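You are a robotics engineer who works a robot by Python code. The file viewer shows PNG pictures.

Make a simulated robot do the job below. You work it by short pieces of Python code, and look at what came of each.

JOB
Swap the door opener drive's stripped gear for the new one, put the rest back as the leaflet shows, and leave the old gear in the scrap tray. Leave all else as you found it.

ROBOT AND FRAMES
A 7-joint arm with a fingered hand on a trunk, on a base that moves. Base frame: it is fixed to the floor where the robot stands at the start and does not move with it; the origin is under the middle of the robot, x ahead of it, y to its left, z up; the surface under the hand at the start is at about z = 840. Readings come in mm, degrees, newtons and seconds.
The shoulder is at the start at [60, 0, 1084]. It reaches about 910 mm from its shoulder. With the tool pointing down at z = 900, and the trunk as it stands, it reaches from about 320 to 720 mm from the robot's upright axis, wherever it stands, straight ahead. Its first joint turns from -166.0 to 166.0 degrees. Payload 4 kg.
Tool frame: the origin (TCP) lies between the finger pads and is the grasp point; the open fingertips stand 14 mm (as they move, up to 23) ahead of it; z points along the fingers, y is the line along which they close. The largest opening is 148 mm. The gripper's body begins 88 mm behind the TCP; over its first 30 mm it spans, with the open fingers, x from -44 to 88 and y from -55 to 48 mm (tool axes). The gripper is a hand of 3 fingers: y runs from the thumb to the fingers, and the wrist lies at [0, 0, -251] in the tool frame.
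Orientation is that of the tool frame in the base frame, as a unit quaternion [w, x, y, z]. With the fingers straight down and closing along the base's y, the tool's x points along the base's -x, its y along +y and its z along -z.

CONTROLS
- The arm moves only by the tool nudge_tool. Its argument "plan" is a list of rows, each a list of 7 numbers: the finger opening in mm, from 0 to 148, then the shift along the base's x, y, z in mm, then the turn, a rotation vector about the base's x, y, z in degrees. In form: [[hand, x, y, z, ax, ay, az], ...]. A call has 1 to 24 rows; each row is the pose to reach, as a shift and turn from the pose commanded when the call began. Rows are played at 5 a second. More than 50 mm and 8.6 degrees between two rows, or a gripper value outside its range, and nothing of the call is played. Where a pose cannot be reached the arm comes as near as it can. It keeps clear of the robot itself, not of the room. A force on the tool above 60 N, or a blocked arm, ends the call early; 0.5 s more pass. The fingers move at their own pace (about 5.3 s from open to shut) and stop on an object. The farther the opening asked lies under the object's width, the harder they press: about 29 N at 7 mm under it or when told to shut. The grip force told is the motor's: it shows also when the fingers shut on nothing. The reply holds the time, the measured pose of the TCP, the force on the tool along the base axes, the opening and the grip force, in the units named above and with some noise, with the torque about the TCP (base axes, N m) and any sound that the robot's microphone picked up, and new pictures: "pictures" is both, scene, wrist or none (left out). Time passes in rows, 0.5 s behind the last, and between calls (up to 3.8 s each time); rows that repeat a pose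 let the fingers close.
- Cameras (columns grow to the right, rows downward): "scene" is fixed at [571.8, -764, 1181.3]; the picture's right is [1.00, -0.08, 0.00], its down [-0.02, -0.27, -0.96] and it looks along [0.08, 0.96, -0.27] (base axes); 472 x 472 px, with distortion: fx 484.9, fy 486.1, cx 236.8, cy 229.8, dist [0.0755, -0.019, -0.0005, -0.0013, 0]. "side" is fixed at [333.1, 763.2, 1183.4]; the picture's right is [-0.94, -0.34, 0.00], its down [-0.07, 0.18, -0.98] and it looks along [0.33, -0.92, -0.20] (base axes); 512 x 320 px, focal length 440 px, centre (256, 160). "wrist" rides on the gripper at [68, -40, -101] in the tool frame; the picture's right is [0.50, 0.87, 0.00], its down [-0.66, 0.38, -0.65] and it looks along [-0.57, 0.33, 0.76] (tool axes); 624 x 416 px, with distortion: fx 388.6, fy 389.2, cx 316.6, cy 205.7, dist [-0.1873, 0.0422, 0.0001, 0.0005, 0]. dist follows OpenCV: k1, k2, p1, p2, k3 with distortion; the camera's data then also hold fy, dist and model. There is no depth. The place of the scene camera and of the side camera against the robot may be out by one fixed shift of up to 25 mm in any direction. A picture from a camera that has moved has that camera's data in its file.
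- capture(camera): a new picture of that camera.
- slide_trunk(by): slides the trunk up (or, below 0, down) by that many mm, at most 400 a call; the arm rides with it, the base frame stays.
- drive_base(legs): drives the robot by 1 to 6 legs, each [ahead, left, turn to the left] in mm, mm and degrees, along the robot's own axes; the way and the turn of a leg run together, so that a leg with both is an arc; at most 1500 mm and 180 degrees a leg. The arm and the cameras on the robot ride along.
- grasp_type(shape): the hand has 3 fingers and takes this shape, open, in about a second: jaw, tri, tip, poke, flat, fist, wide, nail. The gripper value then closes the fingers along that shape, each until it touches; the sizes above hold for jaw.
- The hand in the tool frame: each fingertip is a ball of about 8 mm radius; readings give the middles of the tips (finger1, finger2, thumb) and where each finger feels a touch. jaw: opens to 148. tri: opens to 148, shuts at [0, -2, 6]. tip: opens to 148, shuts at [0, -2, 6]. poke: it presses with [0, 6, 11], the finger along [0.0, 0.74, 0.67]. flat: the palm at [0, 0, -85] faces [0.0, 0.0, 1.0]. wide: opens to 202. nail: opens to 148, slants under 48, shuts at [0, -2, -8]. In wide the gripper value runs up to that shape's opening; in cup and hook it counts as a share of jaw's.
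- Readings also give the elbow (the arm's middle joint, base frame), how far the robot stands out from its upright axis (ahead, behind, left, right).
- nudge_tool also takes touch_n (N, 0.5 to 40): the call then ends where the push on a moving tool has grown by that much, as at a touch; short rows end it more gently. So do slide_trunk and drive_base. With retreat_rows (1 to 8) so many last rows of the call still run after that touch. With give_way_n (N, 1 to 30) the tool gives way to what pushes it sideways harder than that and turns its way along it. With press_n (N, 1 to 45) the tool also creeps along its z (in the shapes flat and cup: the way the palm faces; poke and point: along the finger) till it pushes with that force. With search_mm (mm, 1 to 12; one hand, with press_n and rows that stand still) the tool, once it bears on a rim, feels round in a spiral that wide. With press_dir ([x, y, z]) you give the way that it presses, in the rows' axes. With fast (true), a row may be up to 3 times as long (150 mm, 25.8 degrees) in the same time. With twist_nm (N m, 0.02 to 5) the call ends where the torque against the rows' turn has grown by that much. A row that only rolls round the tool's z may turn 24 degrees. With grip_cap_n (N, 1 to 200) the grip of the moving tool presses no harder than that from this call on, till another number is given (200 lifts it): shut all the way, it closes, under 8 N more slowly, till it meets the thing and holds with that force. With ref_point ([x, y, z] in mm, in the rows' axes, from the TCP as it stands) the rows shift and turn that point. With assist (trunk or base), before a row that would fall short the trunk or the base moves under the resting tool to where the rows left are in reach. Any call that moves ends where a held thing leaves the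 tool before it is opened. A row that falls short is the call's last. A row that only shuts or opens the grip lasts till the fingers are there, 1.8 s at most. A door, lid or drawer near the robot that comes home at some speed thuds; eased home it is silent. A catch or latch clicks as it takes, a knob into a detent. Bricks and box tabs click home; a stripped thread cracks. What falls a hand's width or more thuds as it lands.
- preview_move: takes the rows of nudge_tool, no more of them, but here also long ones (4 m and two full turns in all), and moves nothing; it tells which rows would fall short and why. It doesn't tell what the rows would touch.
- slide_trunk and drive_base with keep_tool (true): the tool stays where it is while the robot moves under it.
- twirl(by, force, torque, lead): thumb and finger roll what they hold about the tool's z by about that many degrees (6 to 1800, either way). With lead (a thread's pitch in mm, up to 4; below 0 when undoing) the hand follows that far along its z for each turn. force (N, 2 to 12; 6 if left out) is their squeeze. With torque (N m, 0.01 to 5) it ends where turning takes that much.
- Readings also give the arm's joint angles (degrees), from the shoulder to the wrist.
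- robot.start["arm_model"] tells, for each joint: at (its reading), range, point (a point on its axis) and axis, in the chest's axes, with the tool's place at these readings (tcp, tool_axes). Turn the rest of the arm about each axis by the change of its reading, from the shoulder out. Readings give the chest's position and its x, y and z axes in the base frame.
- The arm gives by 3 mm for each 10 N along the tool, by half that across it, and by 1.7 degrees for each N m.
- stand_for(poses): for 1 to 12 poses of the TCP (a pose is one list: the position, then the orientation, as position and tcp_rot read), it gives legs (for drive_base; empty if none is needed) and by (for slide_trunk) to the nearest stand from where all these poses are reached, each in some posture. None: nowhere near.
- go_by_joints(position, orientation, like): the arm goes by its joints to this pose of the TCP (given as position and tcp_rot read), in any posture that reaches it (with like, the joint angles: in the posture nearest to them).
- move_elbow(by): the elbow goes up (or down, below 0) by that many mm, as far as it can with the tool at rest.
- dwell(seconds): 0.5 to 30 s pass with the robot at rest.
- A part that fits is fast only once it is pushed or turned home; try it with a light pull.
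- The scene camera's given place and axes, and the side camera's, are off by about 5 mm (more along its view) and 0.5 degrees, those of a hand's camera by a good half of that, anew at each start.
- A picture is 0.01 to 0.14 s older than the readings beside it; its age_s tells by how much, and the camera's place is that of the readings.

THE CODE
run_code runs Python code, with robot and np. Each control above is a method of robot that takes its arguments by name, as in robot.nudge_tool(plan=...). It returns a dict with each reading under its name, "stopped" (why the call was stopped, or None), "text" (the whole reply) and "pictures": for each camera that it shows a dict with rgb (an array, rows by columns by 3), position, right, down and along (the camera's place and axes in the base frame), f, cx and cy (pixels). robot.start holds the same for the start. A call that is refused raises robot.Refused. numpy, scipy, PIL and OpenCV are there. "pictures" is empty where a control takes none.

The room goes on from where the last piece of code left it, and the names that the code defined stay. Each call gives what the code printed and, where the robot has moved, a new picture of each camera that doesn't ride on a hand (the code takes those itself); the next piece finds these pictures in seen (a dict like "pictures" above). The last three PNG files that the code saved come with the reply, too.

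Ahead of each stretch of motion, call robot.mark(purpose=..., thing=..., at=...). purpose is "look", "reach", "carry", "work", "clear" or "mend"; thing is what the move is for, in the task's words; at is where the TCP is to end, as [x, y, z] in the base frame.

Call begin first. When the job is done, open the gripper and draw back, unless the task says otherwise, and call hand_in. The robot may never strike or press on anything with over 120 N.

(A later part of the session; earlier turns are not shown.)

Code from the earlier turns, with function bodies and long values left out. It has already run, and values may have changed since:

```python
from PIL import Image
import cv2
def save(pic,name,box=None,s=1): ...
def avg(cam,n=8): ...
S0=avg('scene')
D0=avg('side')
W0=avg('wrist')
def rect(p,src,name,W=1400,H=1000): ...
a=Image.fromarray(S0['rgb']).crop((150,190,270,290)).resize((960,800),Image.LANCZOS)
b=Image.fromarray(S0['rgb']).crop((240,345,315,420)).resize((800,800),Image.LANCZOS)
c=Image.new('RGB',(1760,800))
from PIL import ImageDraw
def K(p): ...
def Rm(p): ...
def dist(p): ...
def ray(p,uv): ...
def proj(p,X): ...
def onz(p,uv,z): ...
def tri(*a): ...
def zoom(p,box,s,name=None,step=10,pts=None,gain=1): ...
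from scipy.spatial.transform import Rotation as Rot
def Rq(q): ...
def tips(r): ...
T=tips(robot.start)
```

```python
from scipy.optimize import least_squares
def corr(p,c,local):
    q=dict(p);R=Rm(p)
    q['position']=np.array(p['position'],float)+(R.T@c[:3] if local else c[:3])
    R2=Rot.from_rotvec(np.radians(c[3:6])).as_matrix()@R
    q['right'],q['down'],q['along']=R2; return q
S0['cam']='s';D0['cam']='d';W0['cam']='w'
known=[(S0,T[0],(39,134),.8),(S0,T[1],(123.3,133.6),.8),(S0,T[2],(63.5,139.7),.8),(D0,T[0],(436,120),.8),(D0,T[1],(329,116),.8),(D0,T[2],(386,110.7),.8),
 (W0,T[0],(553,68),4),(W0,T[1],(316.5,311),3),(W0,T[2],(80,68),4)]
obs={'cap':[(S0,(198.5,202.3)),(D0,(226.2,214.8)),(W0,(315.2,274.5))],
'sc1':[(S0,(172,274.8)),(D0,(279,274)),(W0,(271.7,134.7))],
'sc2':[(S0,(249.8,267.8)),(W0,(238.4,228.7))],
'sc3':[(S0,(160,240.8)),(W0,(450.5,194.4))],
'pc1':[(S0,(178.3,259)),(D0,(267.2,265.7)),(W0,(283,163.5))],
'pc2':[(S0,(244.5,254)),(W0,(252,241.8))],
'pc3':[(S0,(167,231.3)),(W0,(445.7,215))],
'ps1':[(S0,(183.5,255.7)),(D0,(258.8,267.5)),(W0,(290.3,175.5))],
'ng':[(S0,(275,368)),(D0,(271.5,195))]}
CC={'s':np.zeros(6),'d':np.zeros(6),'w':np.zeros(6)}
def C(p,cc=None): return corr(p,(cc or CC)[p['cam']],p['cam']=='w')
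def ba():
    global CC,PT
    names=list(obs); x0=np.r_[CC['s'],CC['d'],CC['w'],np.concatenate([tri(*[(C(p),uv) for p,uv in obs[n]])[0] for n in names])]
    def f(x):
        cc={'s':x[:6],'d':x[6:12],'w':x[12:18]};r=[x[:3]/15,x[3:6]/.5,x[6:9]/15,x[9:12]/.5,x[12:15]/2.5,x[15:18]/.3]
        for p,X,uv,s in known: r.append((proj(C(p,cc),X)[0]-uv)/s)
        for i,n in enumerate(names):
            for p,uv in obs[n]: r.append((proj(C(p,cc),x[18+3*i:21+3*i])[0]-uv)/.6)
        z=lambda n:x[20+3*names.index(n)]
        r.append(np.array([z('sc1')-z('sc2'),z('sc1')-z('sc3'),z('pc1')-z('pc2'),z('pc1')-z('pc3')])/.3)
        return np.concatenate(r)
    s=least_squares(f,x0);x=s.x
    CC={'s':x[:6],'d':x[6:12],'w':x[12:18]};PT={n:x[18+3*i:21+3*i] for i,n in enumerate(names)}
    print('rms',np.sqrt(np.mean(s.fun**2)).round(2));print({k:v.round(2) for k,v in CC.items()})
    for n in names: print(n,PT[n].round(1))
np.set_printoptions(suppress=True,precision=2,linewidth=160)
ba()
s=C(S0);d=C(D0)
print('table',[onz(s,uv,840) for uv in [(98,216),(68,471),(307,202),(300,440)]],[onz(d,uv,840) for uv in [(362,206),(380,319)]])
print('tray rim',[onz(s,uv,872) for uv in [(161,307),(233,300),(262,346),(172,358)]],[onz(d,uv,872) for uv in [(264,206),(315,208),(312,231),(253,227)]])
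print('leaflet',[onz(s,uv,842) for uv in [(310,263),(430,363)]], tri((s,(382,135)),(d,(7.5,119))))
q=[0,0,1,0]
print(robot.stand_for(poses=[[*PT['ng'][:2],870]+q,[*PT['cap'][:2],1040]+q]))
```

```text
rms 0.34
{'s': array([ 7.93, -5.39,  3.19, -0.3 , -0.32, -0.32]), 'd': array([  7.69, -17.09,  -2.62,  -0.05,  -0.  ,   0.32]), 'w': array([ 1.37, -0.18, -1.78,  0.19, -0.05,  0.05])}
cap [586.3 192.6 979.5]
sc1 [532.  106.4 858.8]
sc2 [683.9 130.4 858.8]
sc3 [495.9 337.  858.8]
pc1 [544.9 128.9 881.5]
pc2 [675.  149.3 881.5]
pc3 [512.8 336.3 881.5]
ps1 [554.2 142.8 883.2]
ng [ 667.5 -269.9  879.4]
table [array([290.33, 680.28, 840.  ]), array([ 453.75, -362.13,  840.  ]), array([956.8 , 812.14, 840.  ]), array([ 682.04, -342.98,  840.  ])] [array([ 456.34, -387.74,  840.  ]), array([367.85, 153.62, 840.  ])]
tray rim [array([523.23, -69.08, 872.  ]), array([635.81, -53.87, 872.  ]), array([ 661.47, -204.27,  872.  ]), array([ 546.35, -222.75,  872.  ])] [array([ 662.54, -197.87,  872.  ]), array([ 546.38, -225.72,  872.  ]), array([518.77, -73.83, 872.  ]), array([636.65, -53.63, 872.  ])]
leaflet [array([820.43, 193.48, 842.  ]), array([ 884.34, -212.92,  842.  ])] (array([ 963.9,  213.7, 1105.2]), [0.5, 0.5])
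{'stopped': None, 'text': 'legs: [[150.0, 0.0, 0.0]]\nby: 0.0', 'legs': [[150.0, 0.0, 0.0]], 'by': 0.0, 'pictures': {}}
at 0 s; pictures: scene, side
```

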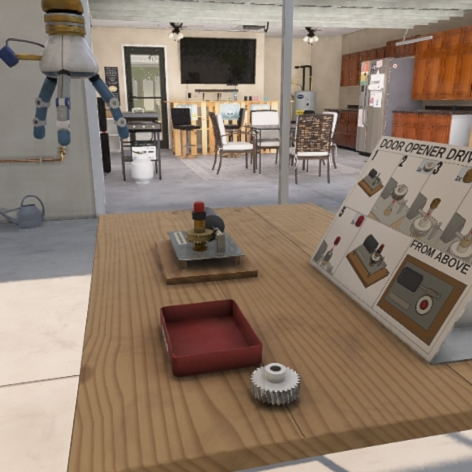

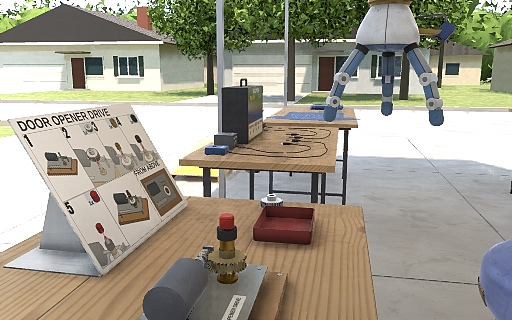

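```python
robot.mark(purpose='reach',thing='red cap on the door opener drive',at=[487,78,1127])
r=robot.drive_base(legs=[[100,0,0]]);print(r['text'])
W1=avg('wrist',6);W1['cam']='w';S1=avg('scene',4);S1['cam']='s';D1=avg('side',4);D1['cam']='d';r1=r
zoom(W1,(0,0,624,416),3,'c.png',50,pts=proj(C(W1),list(PT.values())[:-1]))
zoom(S1,(60,60,210,160),8,'a.png',pts=proj(C(S1),tips(r)));zoom(D1,(240,50,390,140),8,'b.png',pts=proj(C(D1),tips(r)))
```

```text
t: 1.8
position: [488.9, 78.2, 1126.4]
tcp_rot: [0.0, 0.0, 1.0, 0.0]
wrist_force: [0.5, -0.7, -0.4]
moment: [-0.01, -0.02, 0.01]
opening: 147.8
finger_force: 0.0
shape: jaw
fingertips: [[71.3, 41.2, 5.5], [-70.8, 40.9, 5.9], [0.3, -81.9, 6.0]]
joint angles: [-28.3, -3.8, -14.2, 108.1, -0.9, 75.5, -75.5]
elbow: [176.2, -2.1, 1422.8]
trunk travel left (down, up): [-519.0, 71.0]
robot x, y, heading: [97.9, 0.2, 0.0]
stands out: [471.0, 319.0, 319.0, 261.0]
chest position: [101.0, -0.1, 1082.9]
chest axes: [[1.0, 0.0, 0.0002], [0.0, 1.0, -0.0001], [-0.0002, 0.0001, 1.0]]
at 2 s; pictures: scene, side, c.png, a.png, b.png
```

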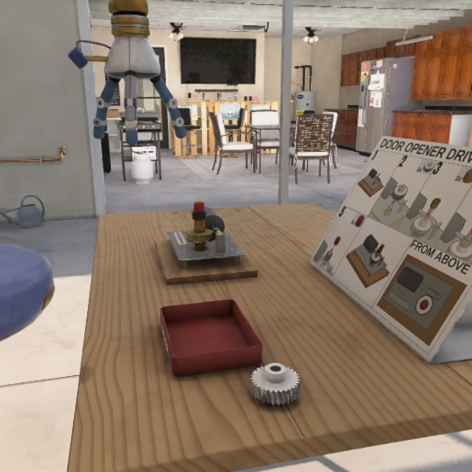

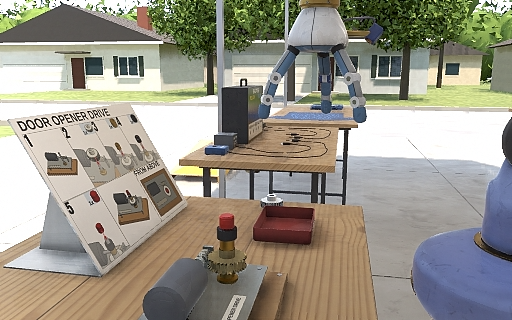

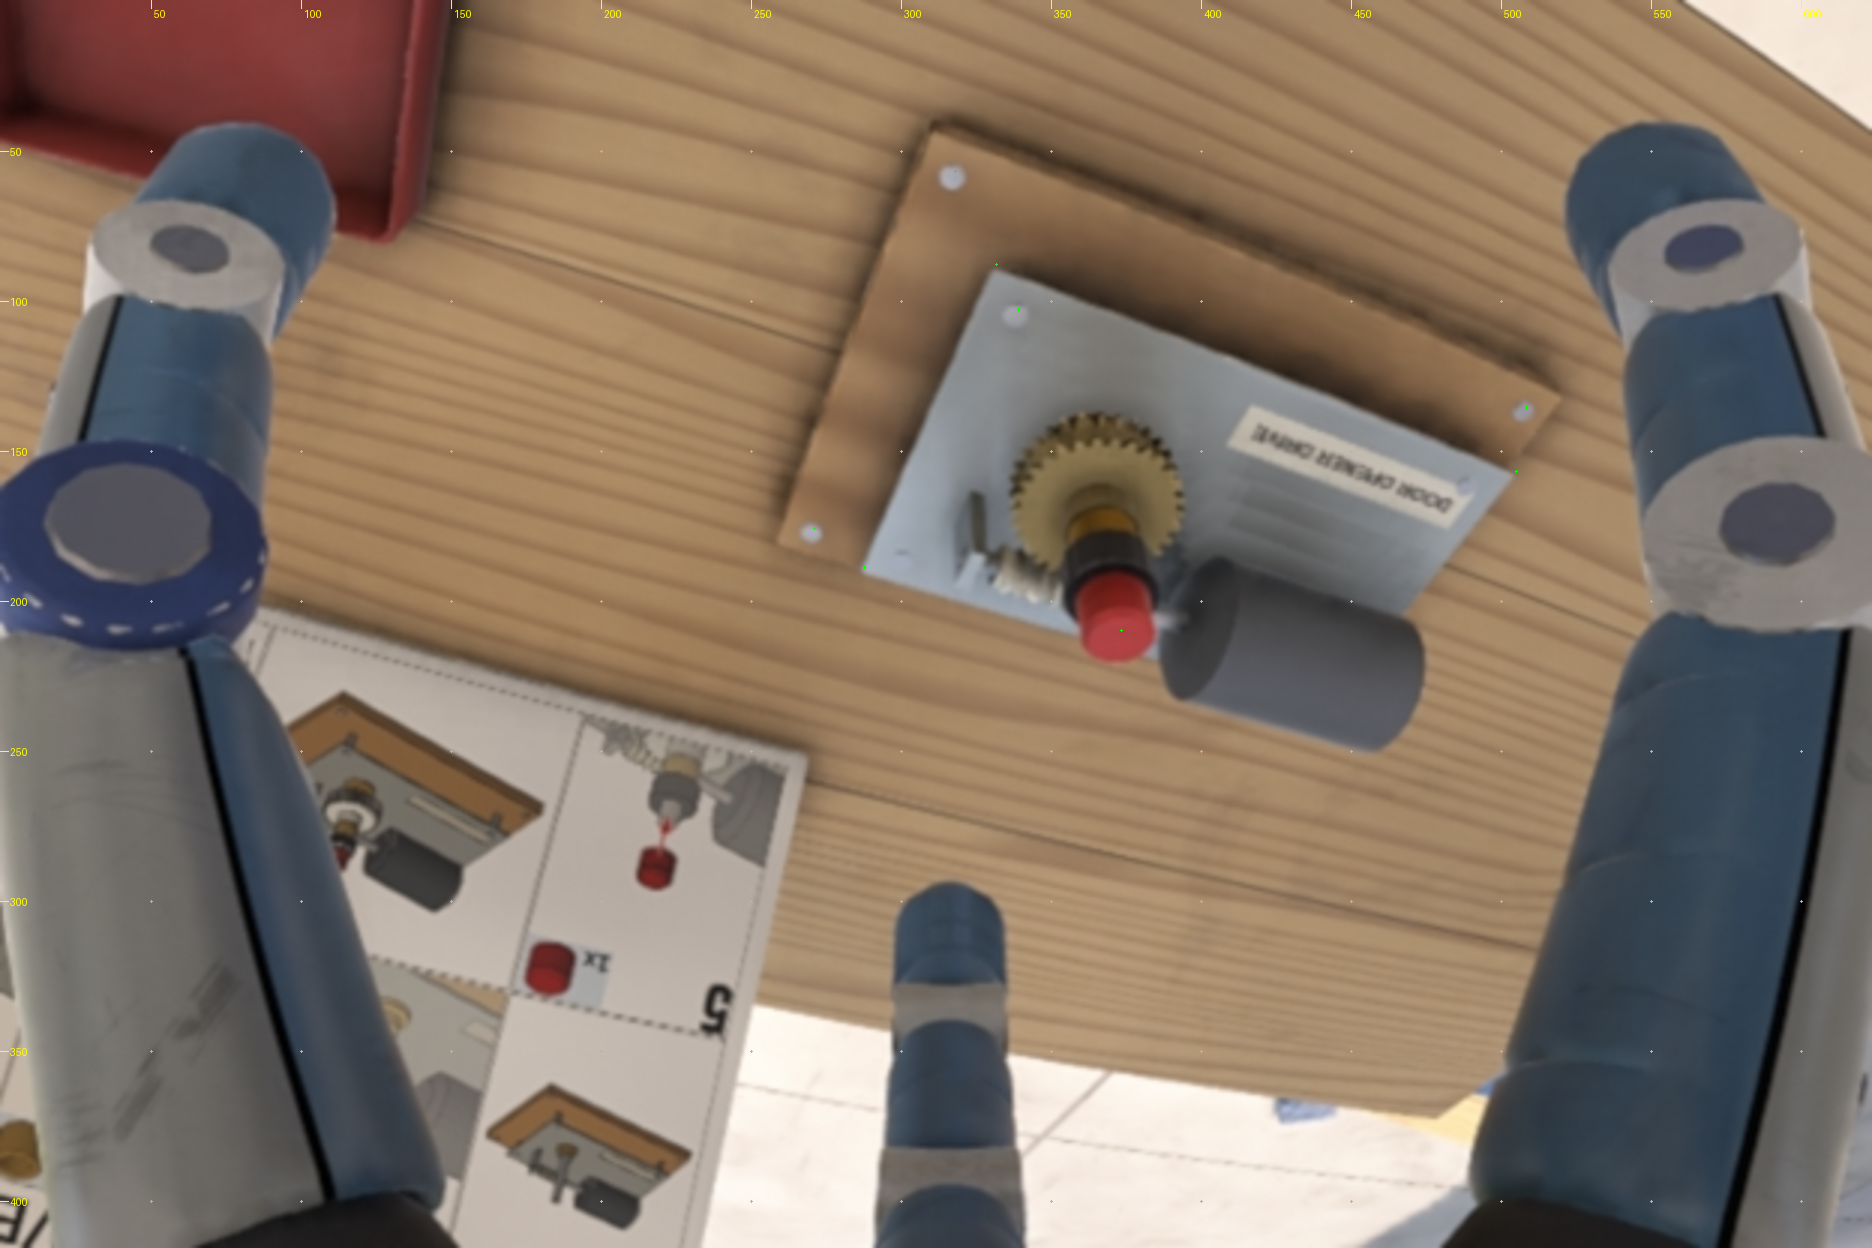

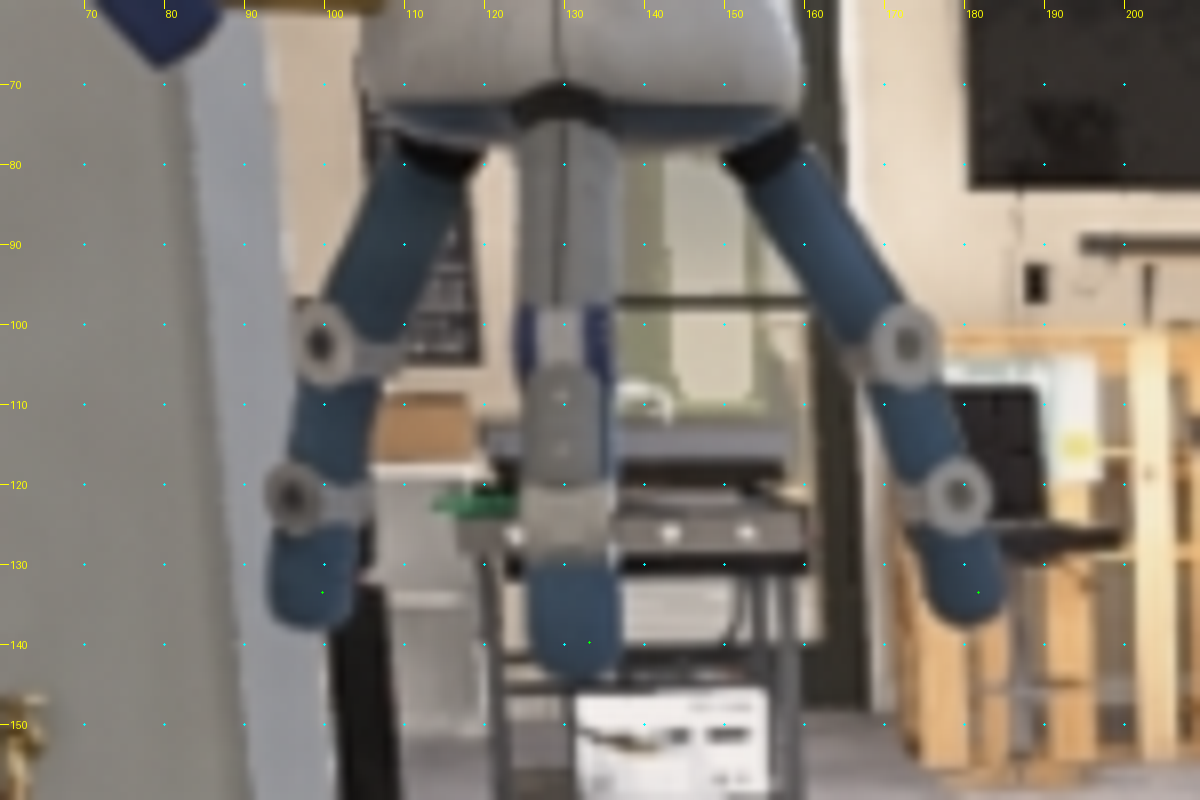

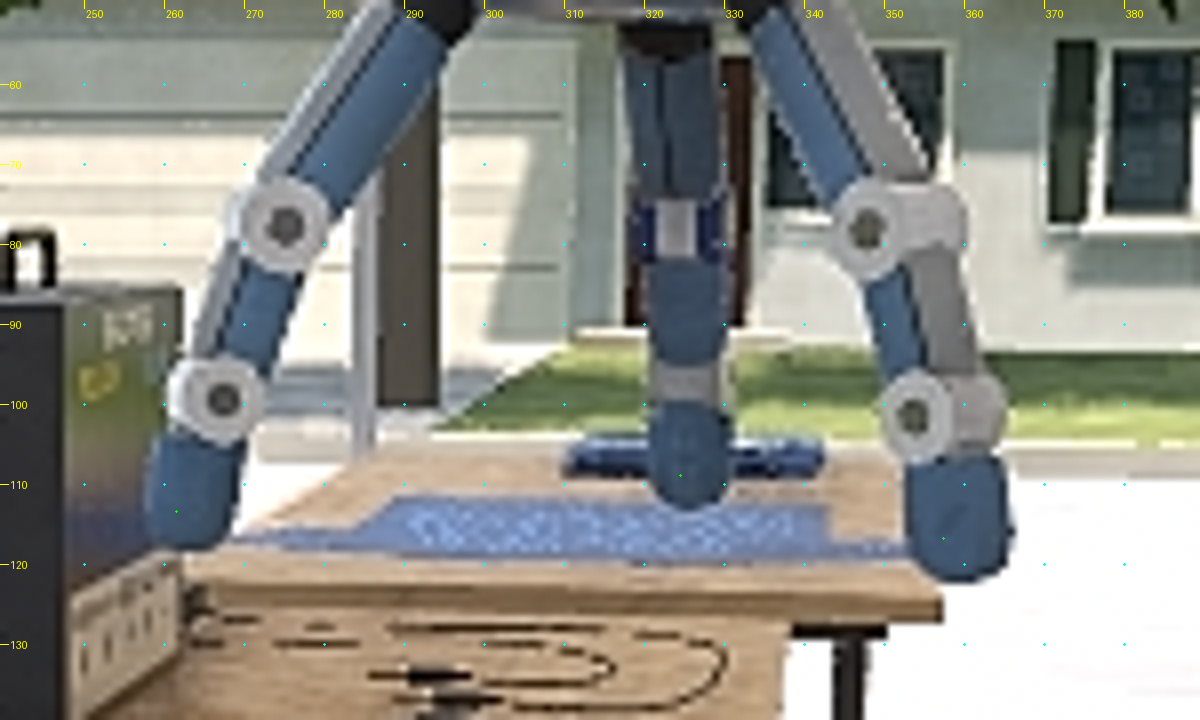

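```python
R0=Rq([0,0,1,0])
last=r
def yaw_of(r): return np.degrees((Rq(r['tcp_rot'])*R0.inv()).as_rotvec())
def show(r):
    global last; last=r
    keep=[l for l in r['text'].split('\n') if not l.startswith(('elbow','trunk','robot x','stands','chest','shape','tcp_rot'))]
    print(' | '.join(keep),'| rot',yaw_of(r))
CMD=np.array(r['position'],float);YAW=0.
def path(wps,hand,yaw=None,v=32,nmin=3,rad=25):
    """smooth rows from commanded pose through waypoints (absolute), corners rounded"""
    P=[CMD.copy()]+[np.array(w,float) for w in wps];pts=[P[0]]
    for i in range(1,len(P)-1):
        a,b,c=P[i-1],P[i],P[i+1];ra=min(rad,np.linalg.norm(b-a)*.5);rc=min(rad,np.linalg.norm(c-b)*.5)
        p0=b+(a-b)/np.linalg.norm(a-b)*ra;p2=b+(c-b)/np.linalg.norm(c-b)*rc
        for t in np.linspace(0,1,12): pts.append((1-t)**2*p0+2*t*(1-t)*b+t*t*p2)
    pts.append(P[-1]);pts=np.array(pts);L=np.r_[0,np.cumsum(np.linalg.norm(np.diff(pts,axis=0),axis=1))]
    dy=0 if yaw is None else yaw-YAW
    n=min(24,max(nmin,int(np.ceil(L[-1]*1.5/v)),int(np.ceil(abs(dy)*1.5/8))))
    rows=[]
    for k in range(1,n+1):
        t=k/n;s=3*t*t-2*t**3
        p=np.array([np.interp(s*L[-1],L,pts[:,j]) for j in range(3)])
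        rows.append([float(hand),*map(float,p-CMD),0,0,float(dy*s)])
    return rows
def run(rows,**kw):
    global CMD,YAW
    r=robot.nudge_tool(plan=rows,**kw);show(r)
    if r['stopped'] or any(k in kw for k in('press_n','give_way_n')):
        CMD=np.array(r['position'],float);YAW=yaw_of(r)[2];print('  STOP:',r['stopped'])
    else: CMD=CMD+np.array(rows[-1][1:4]);YAW+=rows[-1][6]
    return r
def go(wps,hand,yaw=None,v=40,nmin=3,rad=25,**kw): return run(path(wps,hand,yaw,v,nmin,rad),**kw)
def pics(n=5):
    o=[]
    for c,k in(('wrist','w'),('scene','s'),('side','d')):
        p=avg(c,n);p['cam']=k;o.append(p)
    return o
robot.mark(purpose='reach',thing='red cap',at=[588.5,192.5,1015])
r2=go([[580,183,1075],[588.5,192.5,1015]],46,nmin=15,rad=50)
W2,S2,D2=pics()
sh=np.array([2.3,0,0])
zoom(W2,(0,0,624,416),3,'c.png',50,pts=proj(C(W2),[PT['cap']+sh,PT['sc2']+sh,PT['pc2']+sh]))
zoom(S2,(150,130,270,260),9,'a.png',pts=proj(C(S2),tips(r2)-sh));zoom(D2,(170,130,290,290),8,'b.png',pts=proj(C(D2),tips(r2)-sh))
```

```text
t: 5.0 | position: [588.9, 193.2, 1013.1] | wrist_force: [-0.8, 0.3, -0.7] | moment: [-0.02, -0.03, 0.01] | opening: 46.6 | finger_force: 0.2 | fingertips: [[26.9, 15.0, 5.9], [-27.4, 15.5, 5.6], [0.0, -31.4, 4.6]] | joint angles: [-31.1, 23.3, -8.8, 94.0, 3.9, 63.1, -68.8] | joints allow a turn about the tool's z of: [280.0, -110.0] | rot [0.   0.11 0.  ]
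at 5 s; pictures: scene, side, c.png, a.png, b.png
```

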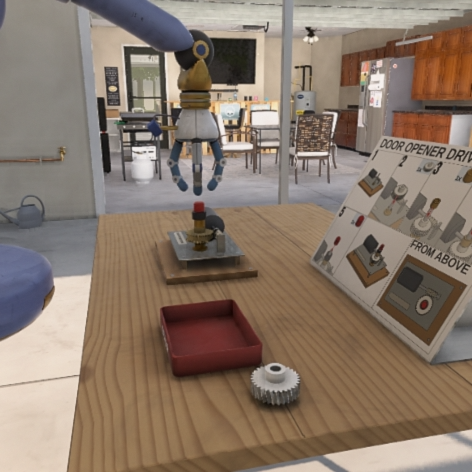

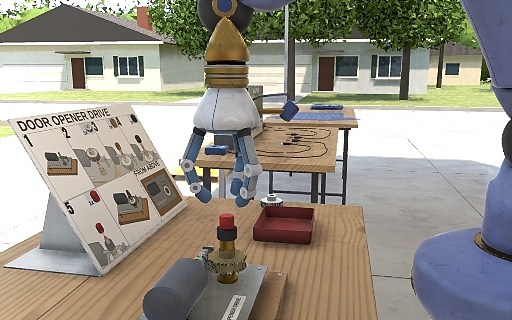

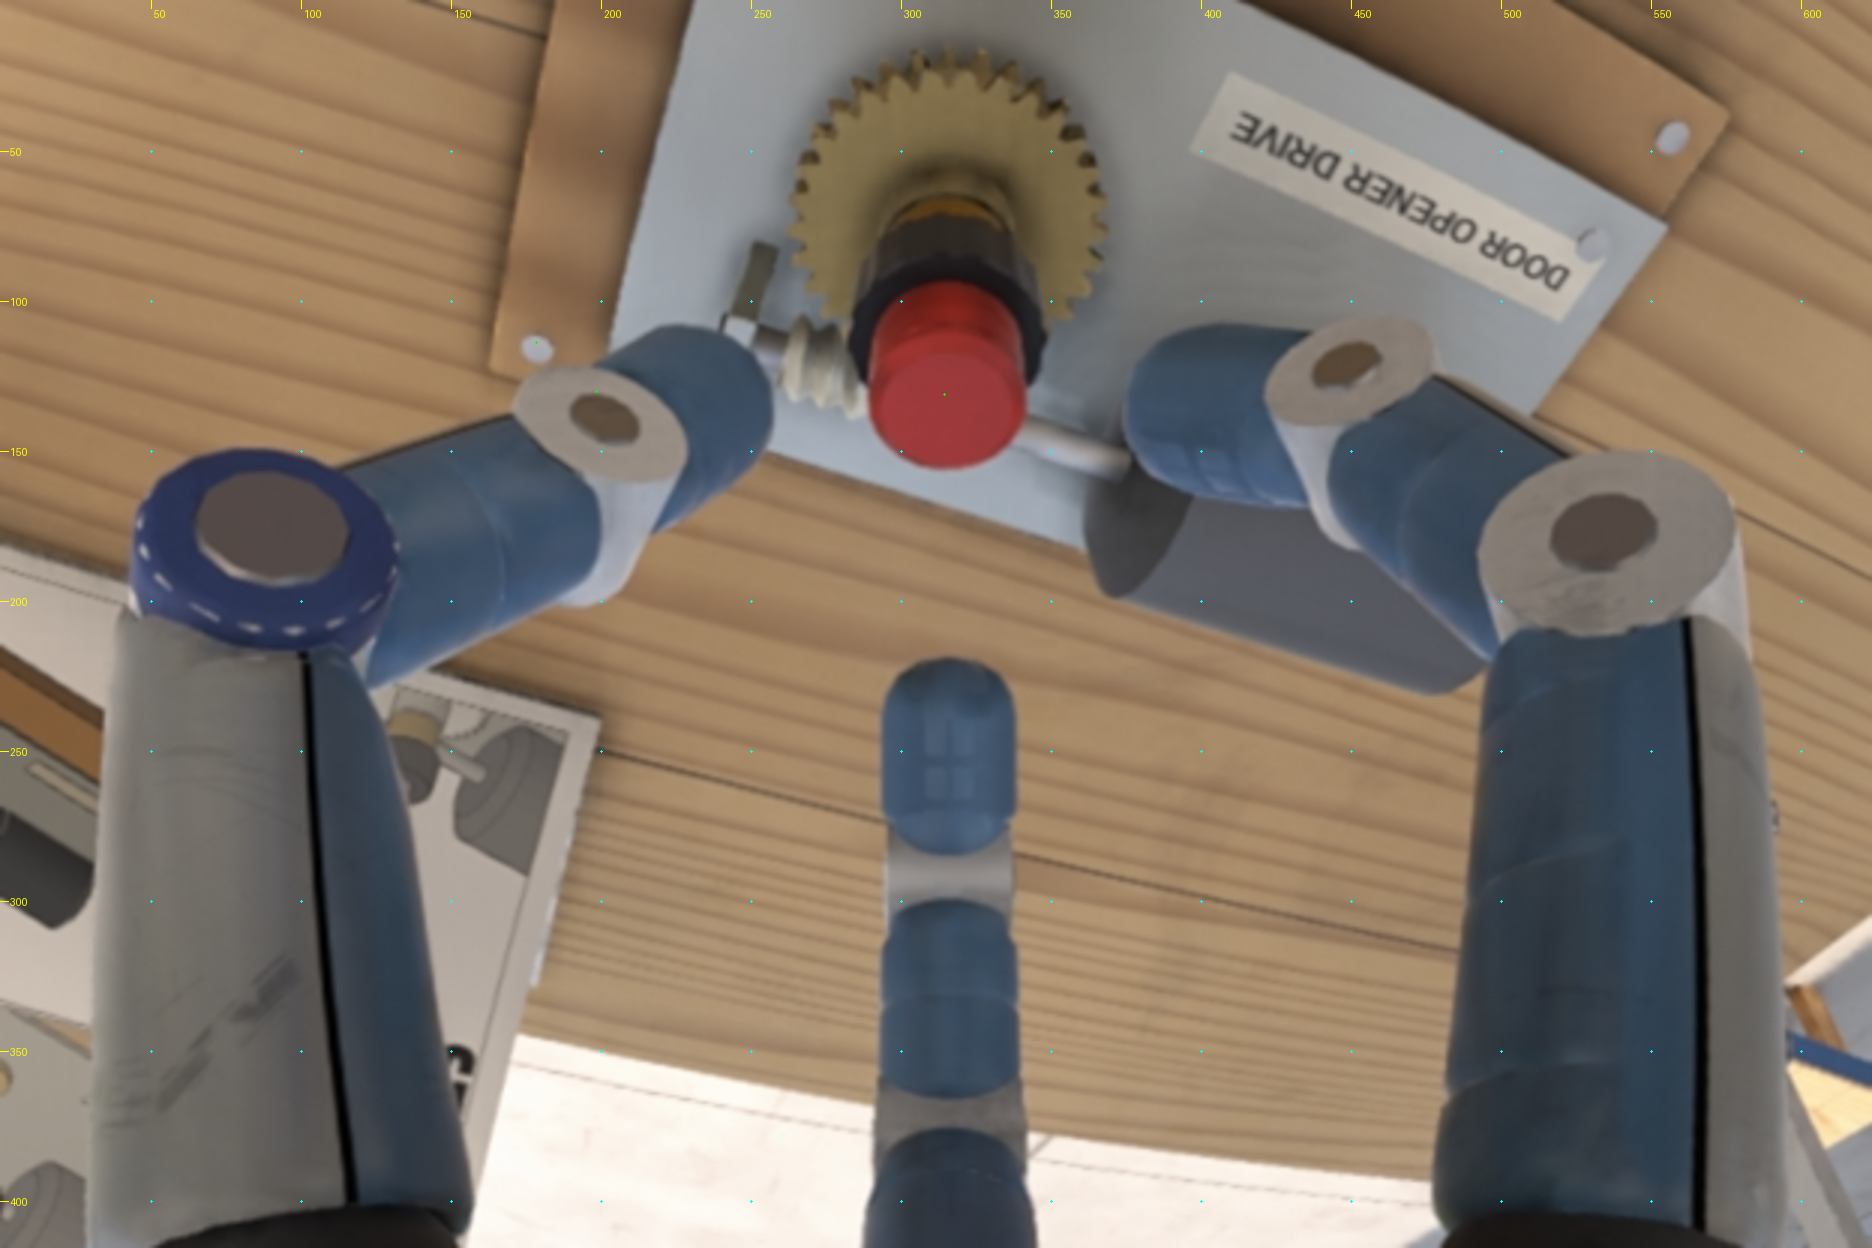

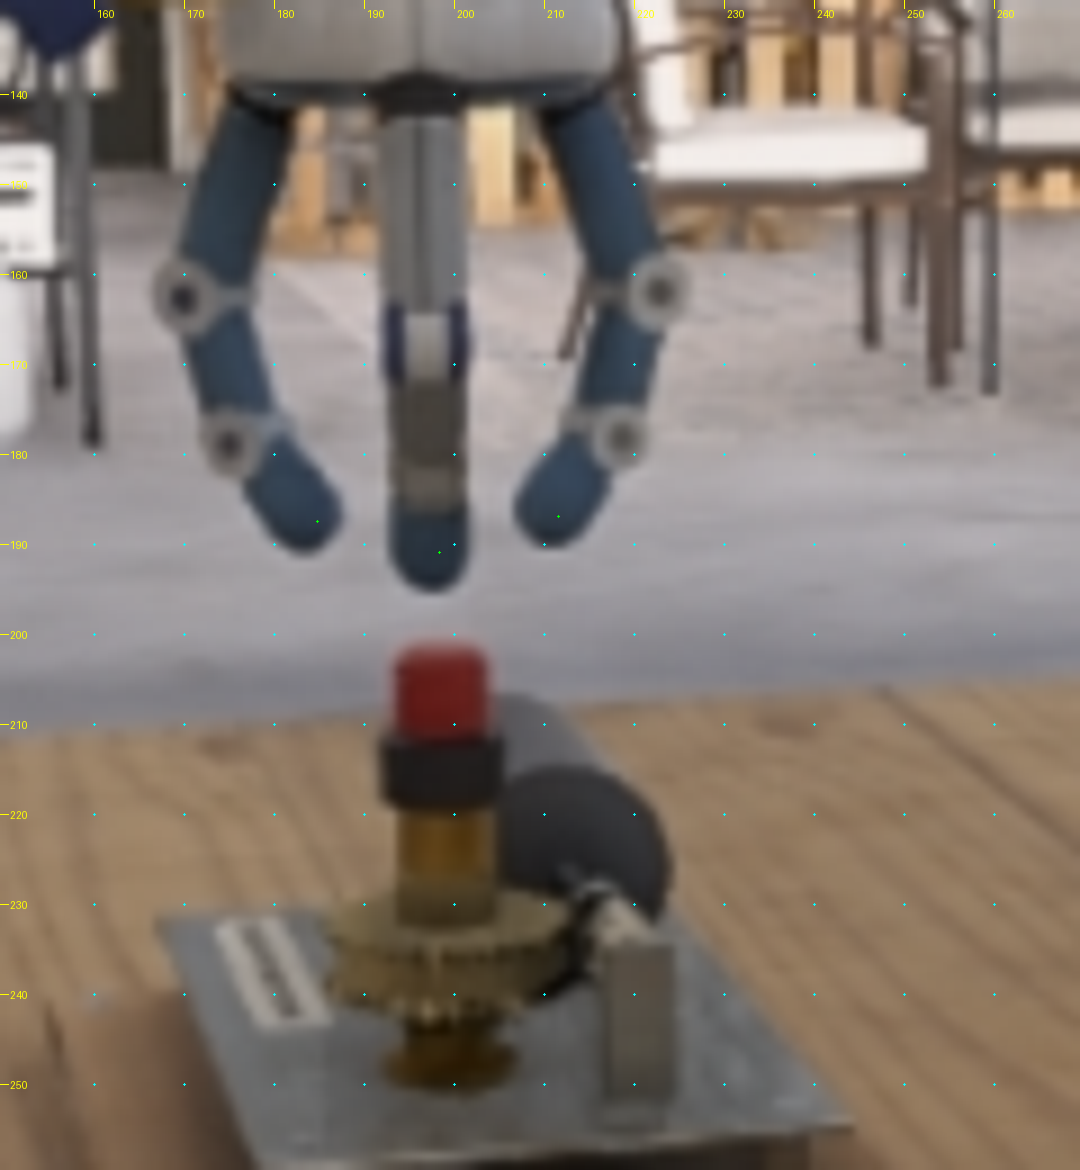

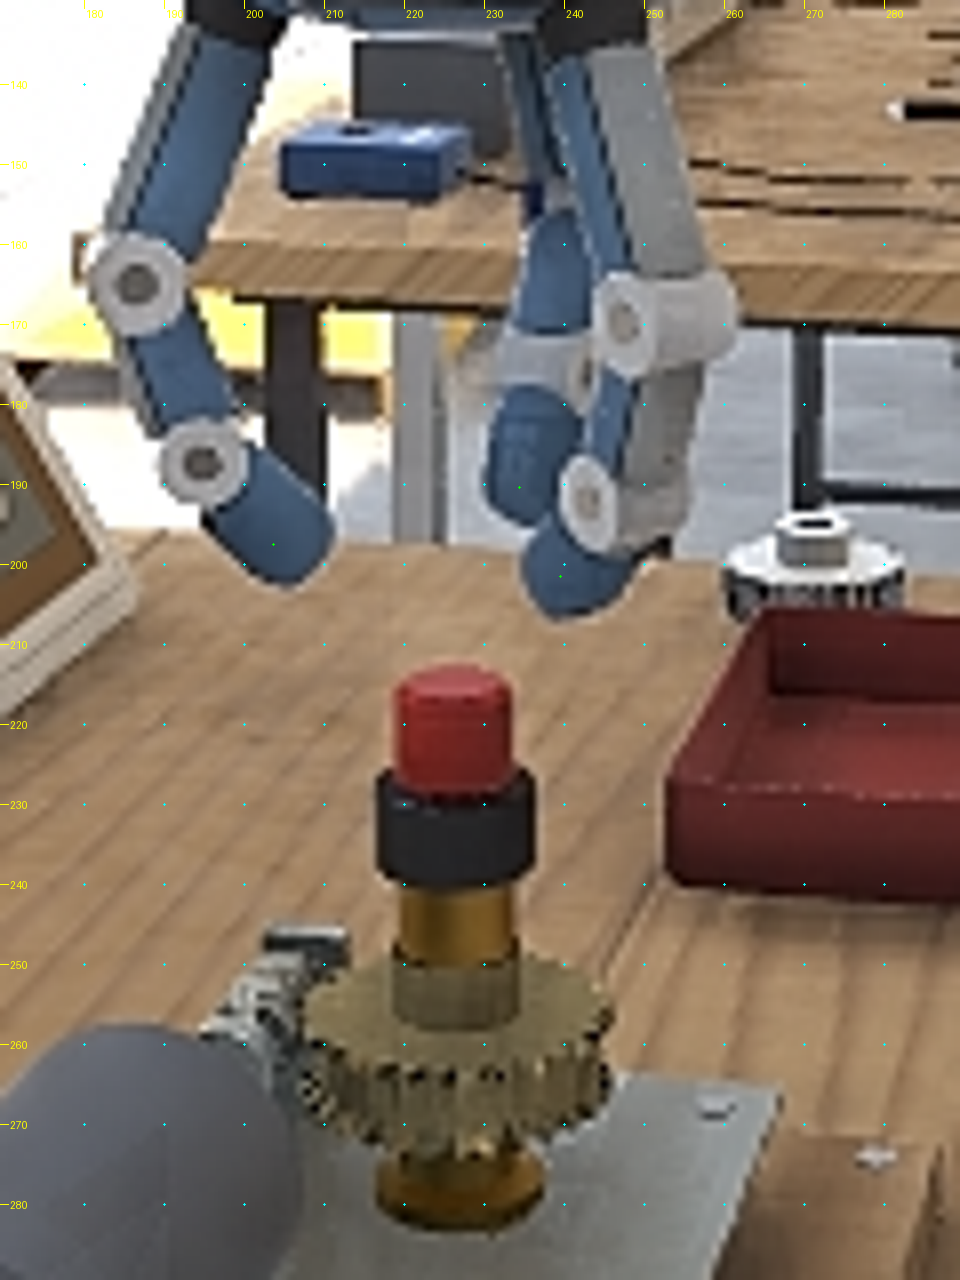

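```python
T1=tips(r1);T2=tips(r2)
known=[(S1,T1[0],(98.3,133.7),.7),(S1,T1[1],(180,133.3),.7),(S1,T1[2],(131.4,139.4),.7),(D1,T1[0],(359.3,117),.7),(D1,T1[1],(263,113.2),.7),(D1,T1[2],(325.6,108.7),.7),
(S2,T2[0],(183.2,186.8),.5),(S2,T2[1],(210.7,186.2),.5),(S2,T2[2],(197.3,190.8),.5),(D2,T2[0],(240.7,200.8),.5),(D2,T2[1],(204.9,196.6),.5),(D2,T2[2],(235.6,189.8),.7),
(W2,T2[0],(401,135),3),(W2,T2[1],(315.8,240),2),(W2,T2[2],(230,135),3)]
for n in obs: obs[n]=[o for o in obs[n] if o[0] is not W0]
for n,uv in dict(cap=(372,210.5),sc1=(316.7,58.7),sc2=(269.8,177.2),sc3=(507.3,136.5),pc1=(331.3,89.2),pc2=(286.8,190.2),pc3=(504.2,157.7),ps1=(338,104.5)).items(): obs[n].append((W1,uv))
for n,uv in dict(cap=(315.2,135),sc2=(178.5,115.7),sc3=(557,45.3),pc3=(555.3,75.5)).items(): obs[n].append((W2,uv))
ba()
def circ(c,z,rad,n=40):
    a=np.linspace(0,2*np.pi,n,endpoint=False);return np.c_[c[0]+rad*np.cos(a),c[1]+rad*np.sin(a),np.full(n,z)]
SH=PT['cap'][:2].copy();d=C(D2)
def zfront(p,c,rad,v):
    u=p['position'][:2]-c;u=u/np.linalg.norm(u);zs=np.arange(820,1100,.1)
    pr=proj(p,np.c_[np.tile(c+u*rad,(len(zs),1)),zs]);return zs[np.argmin(abs(pr[:,1]-v))].round(1)
dep=lambda z:(np.r_[SH,z]-d['position'])@d['along']
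for n,w,z,v in[('cap bottom',14.8,970,228.6),('collar top',20,955,230),('collar bottom',20,955,240.8),('spacer bottom',14.2,940,250.2),('hub bottom',15.8,925,258),('gear top',39.5,915,263.7),('gear bot',39.5,915,274.5),('flange bot',21,885,283.5)]:
    D=w*dep(z)/d['f'];print(n,round(D,1),zfront(d,SH,D/2,v))
```

```text
rms 0.46
{'s': array([  8.94, -11.82,   4.22,  -0.26,  -0.52,  -0.26]), 'd': array([  9.39, -11.59,  -2.07,  -0.03,  -0.02,   0.14]), 'w': array([ 0.76, -1.26, -1.36,  0.43, -0.01, -0.17])}
cap [590.6 193.4 978.1]
sc1 [536.  106.8 856.4]
sc2 [689.5 130.4 856.4]
sc3 [500.1 339.3 856.4]
pc1 [548.4 130.  879.2]
pc2 [680.3 149.9 879.2]
pc3 [516.8 338.6 879.2]
ps1 [558.1 143.6 881. ]
ng [ 671.5 -271.8  877.1]
cap bottom 21.5 961.8
collar top 29.2 961.1
collar bottom 29.2 944.8
spacer bottom 20.8 928.7
hub bottom 23.3 917.2
gear top 58.4 916.4
gear bot 58.4 899.9
flange bot 31.3 879.3
at 5 s; pictures: none, as the robot has not moved
```

```python
for i in range(4):
    c=robot.capture(camera='wrist');p=c['pictures']['wrist'];print(p['position'],p['along'],p['right'])
for W,r in((W0,robot.start),(W1,r1),(W2,r2)): print(Rq(r['tcp_rot']).inv().apply(W['position']-r['position']),r['tcp_rot'])
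print(r2.keys())
print(robot.preview_move(plan=[[46,0,0,0,0,0,0]])['text'])
```

```text
[ 521.2  153.  1115.5] [ 0.57  0.33 -0.76] [-0.5   0.87  0.  ]
[ 521.2  153.  1115.5] [ 0.57  0.33 -0.76] [-0.5   0.87  0.  ]
[ 521.2  153.  1115.5] [ 0.57  0.33 -0.76] [-0.5   0.87  0.  ]
[ 521.2  153.  1115.5] [ 0.57  0.33 -0.76] [-0.5   0.87  0.  ]
[ 66.5 -40.2 -99.9] [0.0, 0.0, 1.0, 0.0]
[  67.4  -39.  -101.1] [0.0, 0.0, 1.0, 0.0]
[  67.9   -40.2  -102.26] [-0.001, 0.0, 1.0, 0.0]
dict_keys(['stopped', 'text', 't', 'position', 'tcp_rot', 'wrist_force', 'moment', 'opening', 'finger_force', 'shape', 'fingertips', 'joint angles', 'elbow', "joints allow a turn about the tool's z of", 'trunk travel left (down, up)', 'robot x, y, heading', 'stands out', 'chest position', 'chest axes', 'pictures'])
every row is in reach
fingertips at the last pose, as now bent (base frame): [[561.0, 208.0, 1009.0], [615.0, 208.0, 1009.0], [588.0, 162.0, 1009.0]]
at 5 s; pictures: scene, side
```

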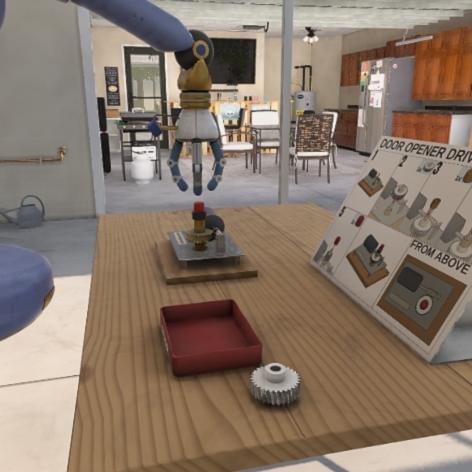

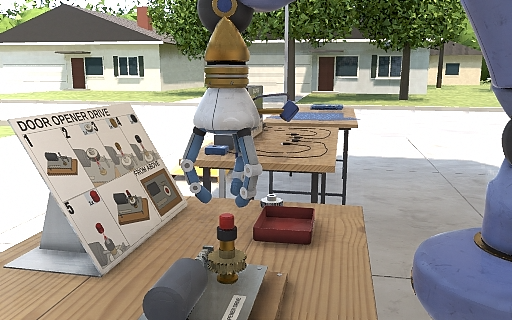

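```python
MNT=np.array([67.6,-39.8,-100.8])
RCT=R0.as_matrix().T@Rm(W1).T   # camera axes in tool frame
def tcp_of(W):
    R=Rot.from_matrix(Rm(W).T@np.linalg.inv(RCT));return W['position']-R.apply(MNT),R
def where():
    p,R=tcp_of(robot.capture(camera='wrist')['pictures']['wrist']);return p,np.degrees((R*R0.inv()).as_rotvec())
def run(rows,**kw):
    global CMD,YAW
    r=robot.nudge_tool(plan=rows,**kw);show(r);p,a=where()
    if r['stopped'] or any(k in kw for k in('press_n','give_way_n')):
        CMD=p.copy();YAW=a[2];print('  STOP:',r['stopped'])
    else: CMD=CMD+np.array(rows[-1][1:4]);YAW+=rows[-1][6]
    print('  tcp',p,a,'cmd',CMD,round(YAW,1))
    return r
def hold(hand,n): return [[float(hand),0,0,0,0,0,0]]*n
def then(rows,hand,n): return rows+[[float(hand)]+rows[-1][1:]]*n
robot.mark(purpose='reach',thing='red cap',at=[590,193.2,976.5])
r=run(then(path([[590,193.2,976.5]],34,v=14),13,4))
W3,S3,D3=pics()
def view(W,S,D,sb=(160,160,240,260),db=(180,170,280,295)):
    zoom(W,(116,0,516,300),3,'w.png',50)
    a=zoom(S,sb,1000//(sb[3]-sb[1]));b=zoom(D,db,1000//(db[3]-db[1]));c=Image.new('RGB',(a.width+b.width,1000));c.paste(a,(0,0));c.paste(b,(a.width,0));c.save('f.png')
view(W3,S3,D3)
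```

```text
t: 8.3 | position: [590.4, 194.7, 974.7] | wrist_force: [-0.6, -0.7, -1.4] | mean force: [-0.6, 0.12, 0.17] | moment: [-0.02, 0.0, -0.08] | opening: 23.8 | finger_force: 29.0 | fingertips: [[13.3, 8.6, 4.3], [-14.7, 8.6, 4.0], [0.2, -14.7, 4.1]] | touch: [[9.3, 5.2, 3.8], [-9.7, 6.6, 4.3], [-1.0, -10.0, 4.2]] | joint angles: [-30.6, 26.0, -8.2, 97.1, 4.3, 57.3, -69.1] | joints allow a turn about the tool's z of: [280.0, -150.0] | rot [ 0.    0.   -0.11]
  tcp [589.52 192.9  974.44] [ 0.01 -0.03 -0.1 ] cmd [590.  193.2 976.5] 0.0
at 8 s; pictures: scene, side, w.png, f.png
```

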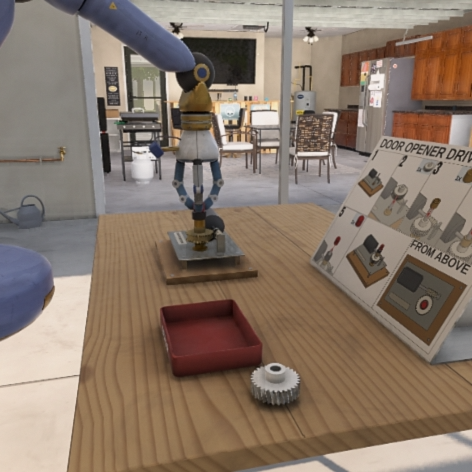

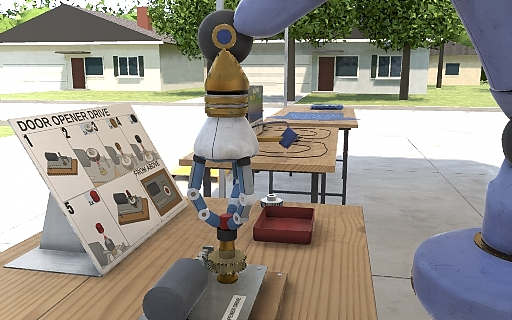

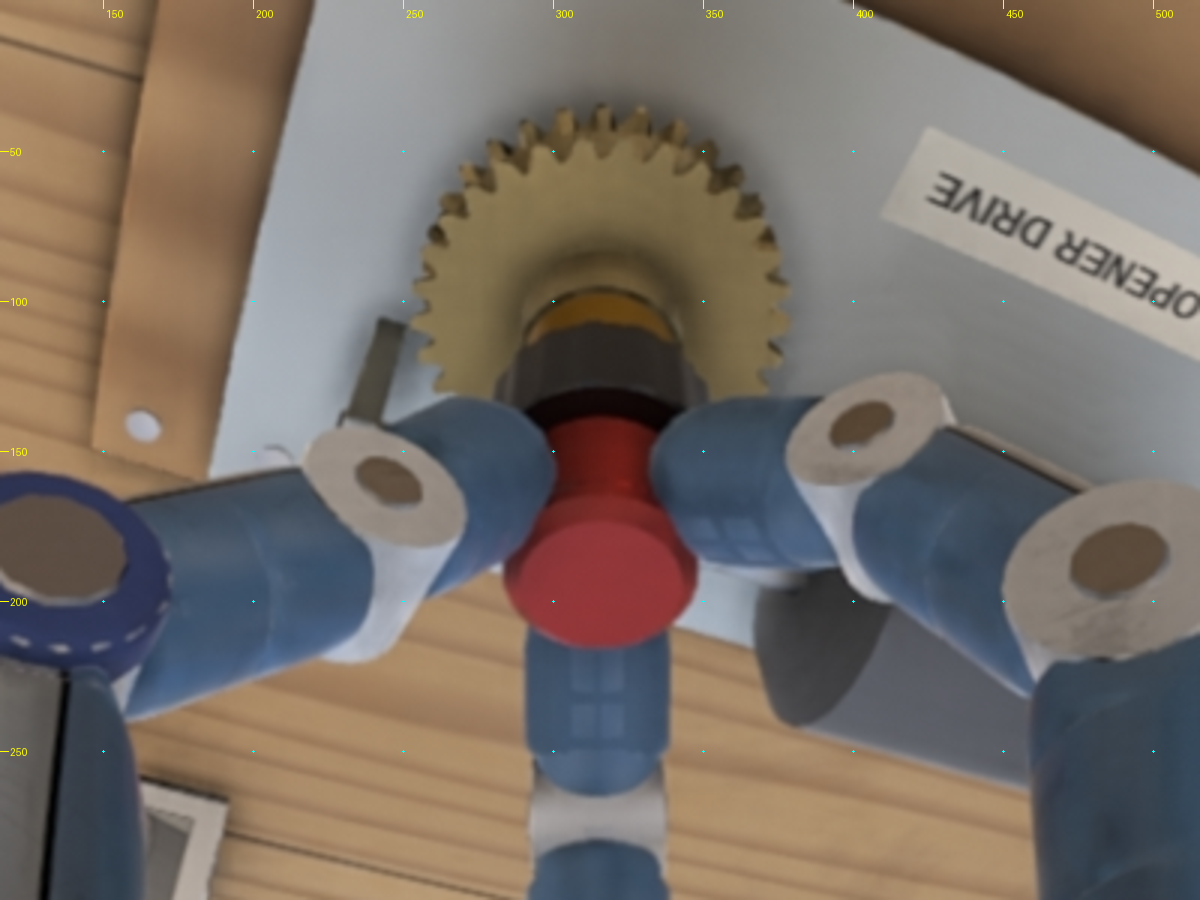

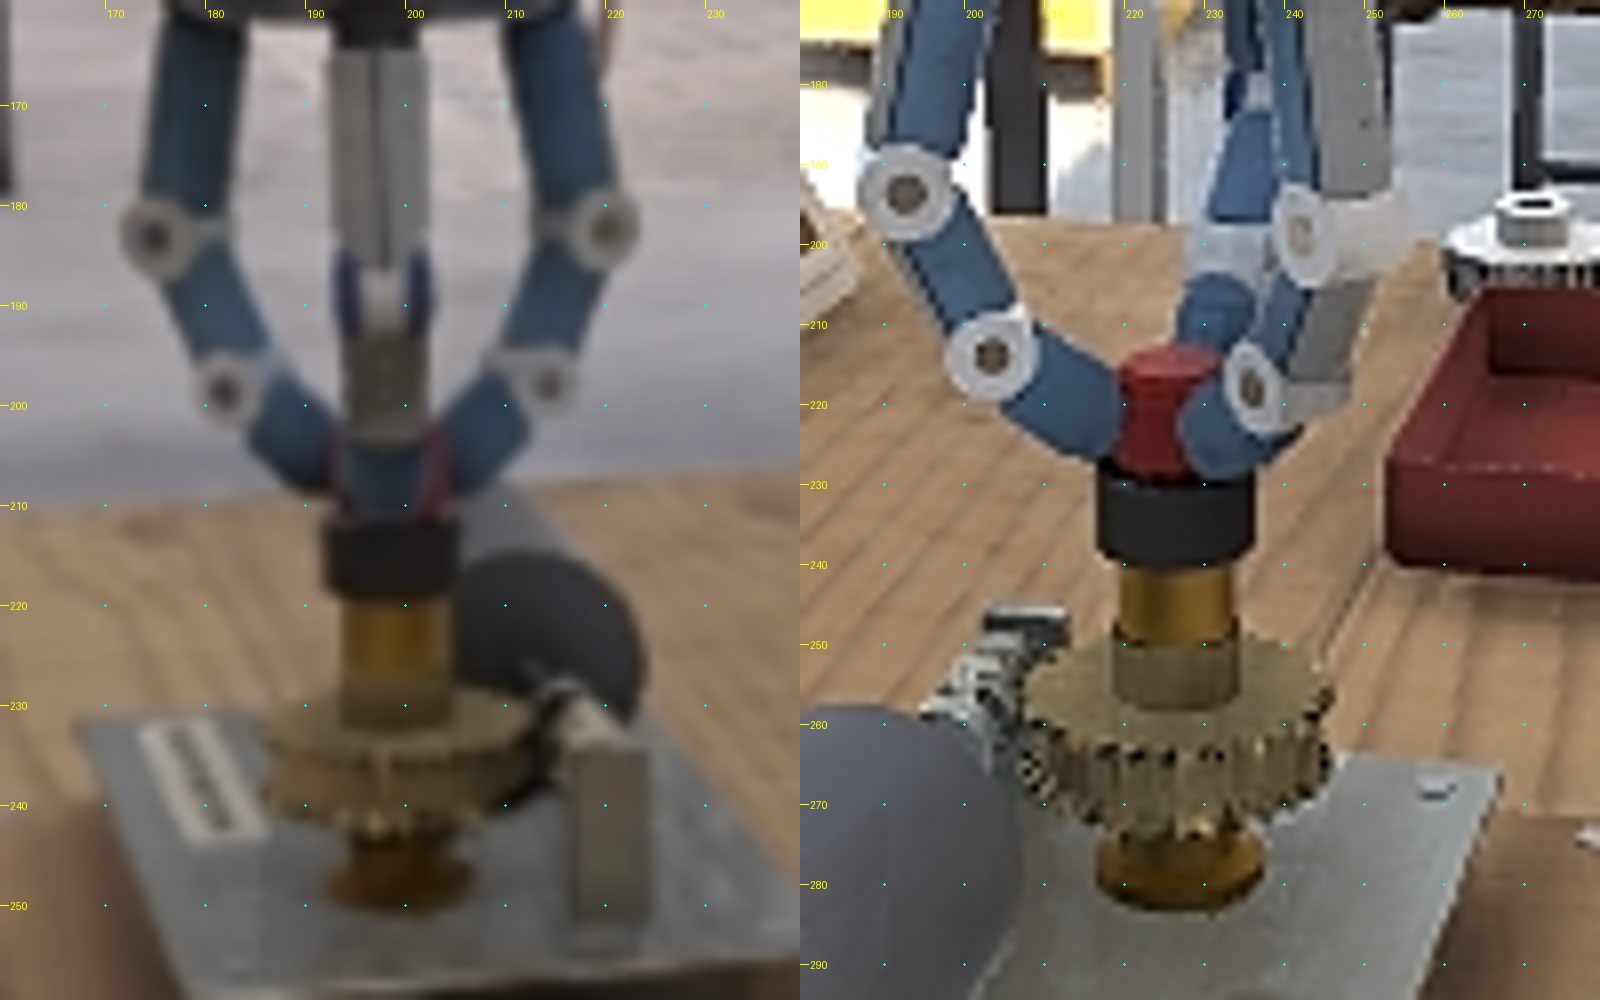

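```python
robot.mark(purpose='work',thing='red cap',at=[590,193.2,1003])
r=run([[13,0,0,z,0,0,0] for z in (2,4,7,10,14,18,22,26.5)],touch_n=30)
W4,S4,D4=pics();view(W4,S4,D4)
```

```text
t: 10.7 | position: [589.7, 193.7, 1002.7] | wrist_force: [0.8, -0.7, 0.2] | moment: [-0.04, -0.01, 0.0] | opening: 24.0 | finger_force: 29.4 | fingertips: [[12.9, 7.5, 3.9], [-14.7, 8.6, 4.0], [0.0, -15.4, 2.9]] | touch: [[8.7, 5.3, 4.0], [-9.3, 6.4, 4.0], [0.0, -10.2, 2.9]] | joint angles: [-30.4, 24.1, -8.2, 94.6, 3.8, 61.5, -68.8] | joints allow a turn about the tool's z of: [280.0, -110.0] | heard: pop | rot [0. 0. 0.]
  tcp [ 591.08  192.57 1003.97] [-0.05 -0.09 -0.04] cmd [ 590.   193.2 1003. ] 0.0
at 11 s; pictures: scene, side, w.png, f.png
```

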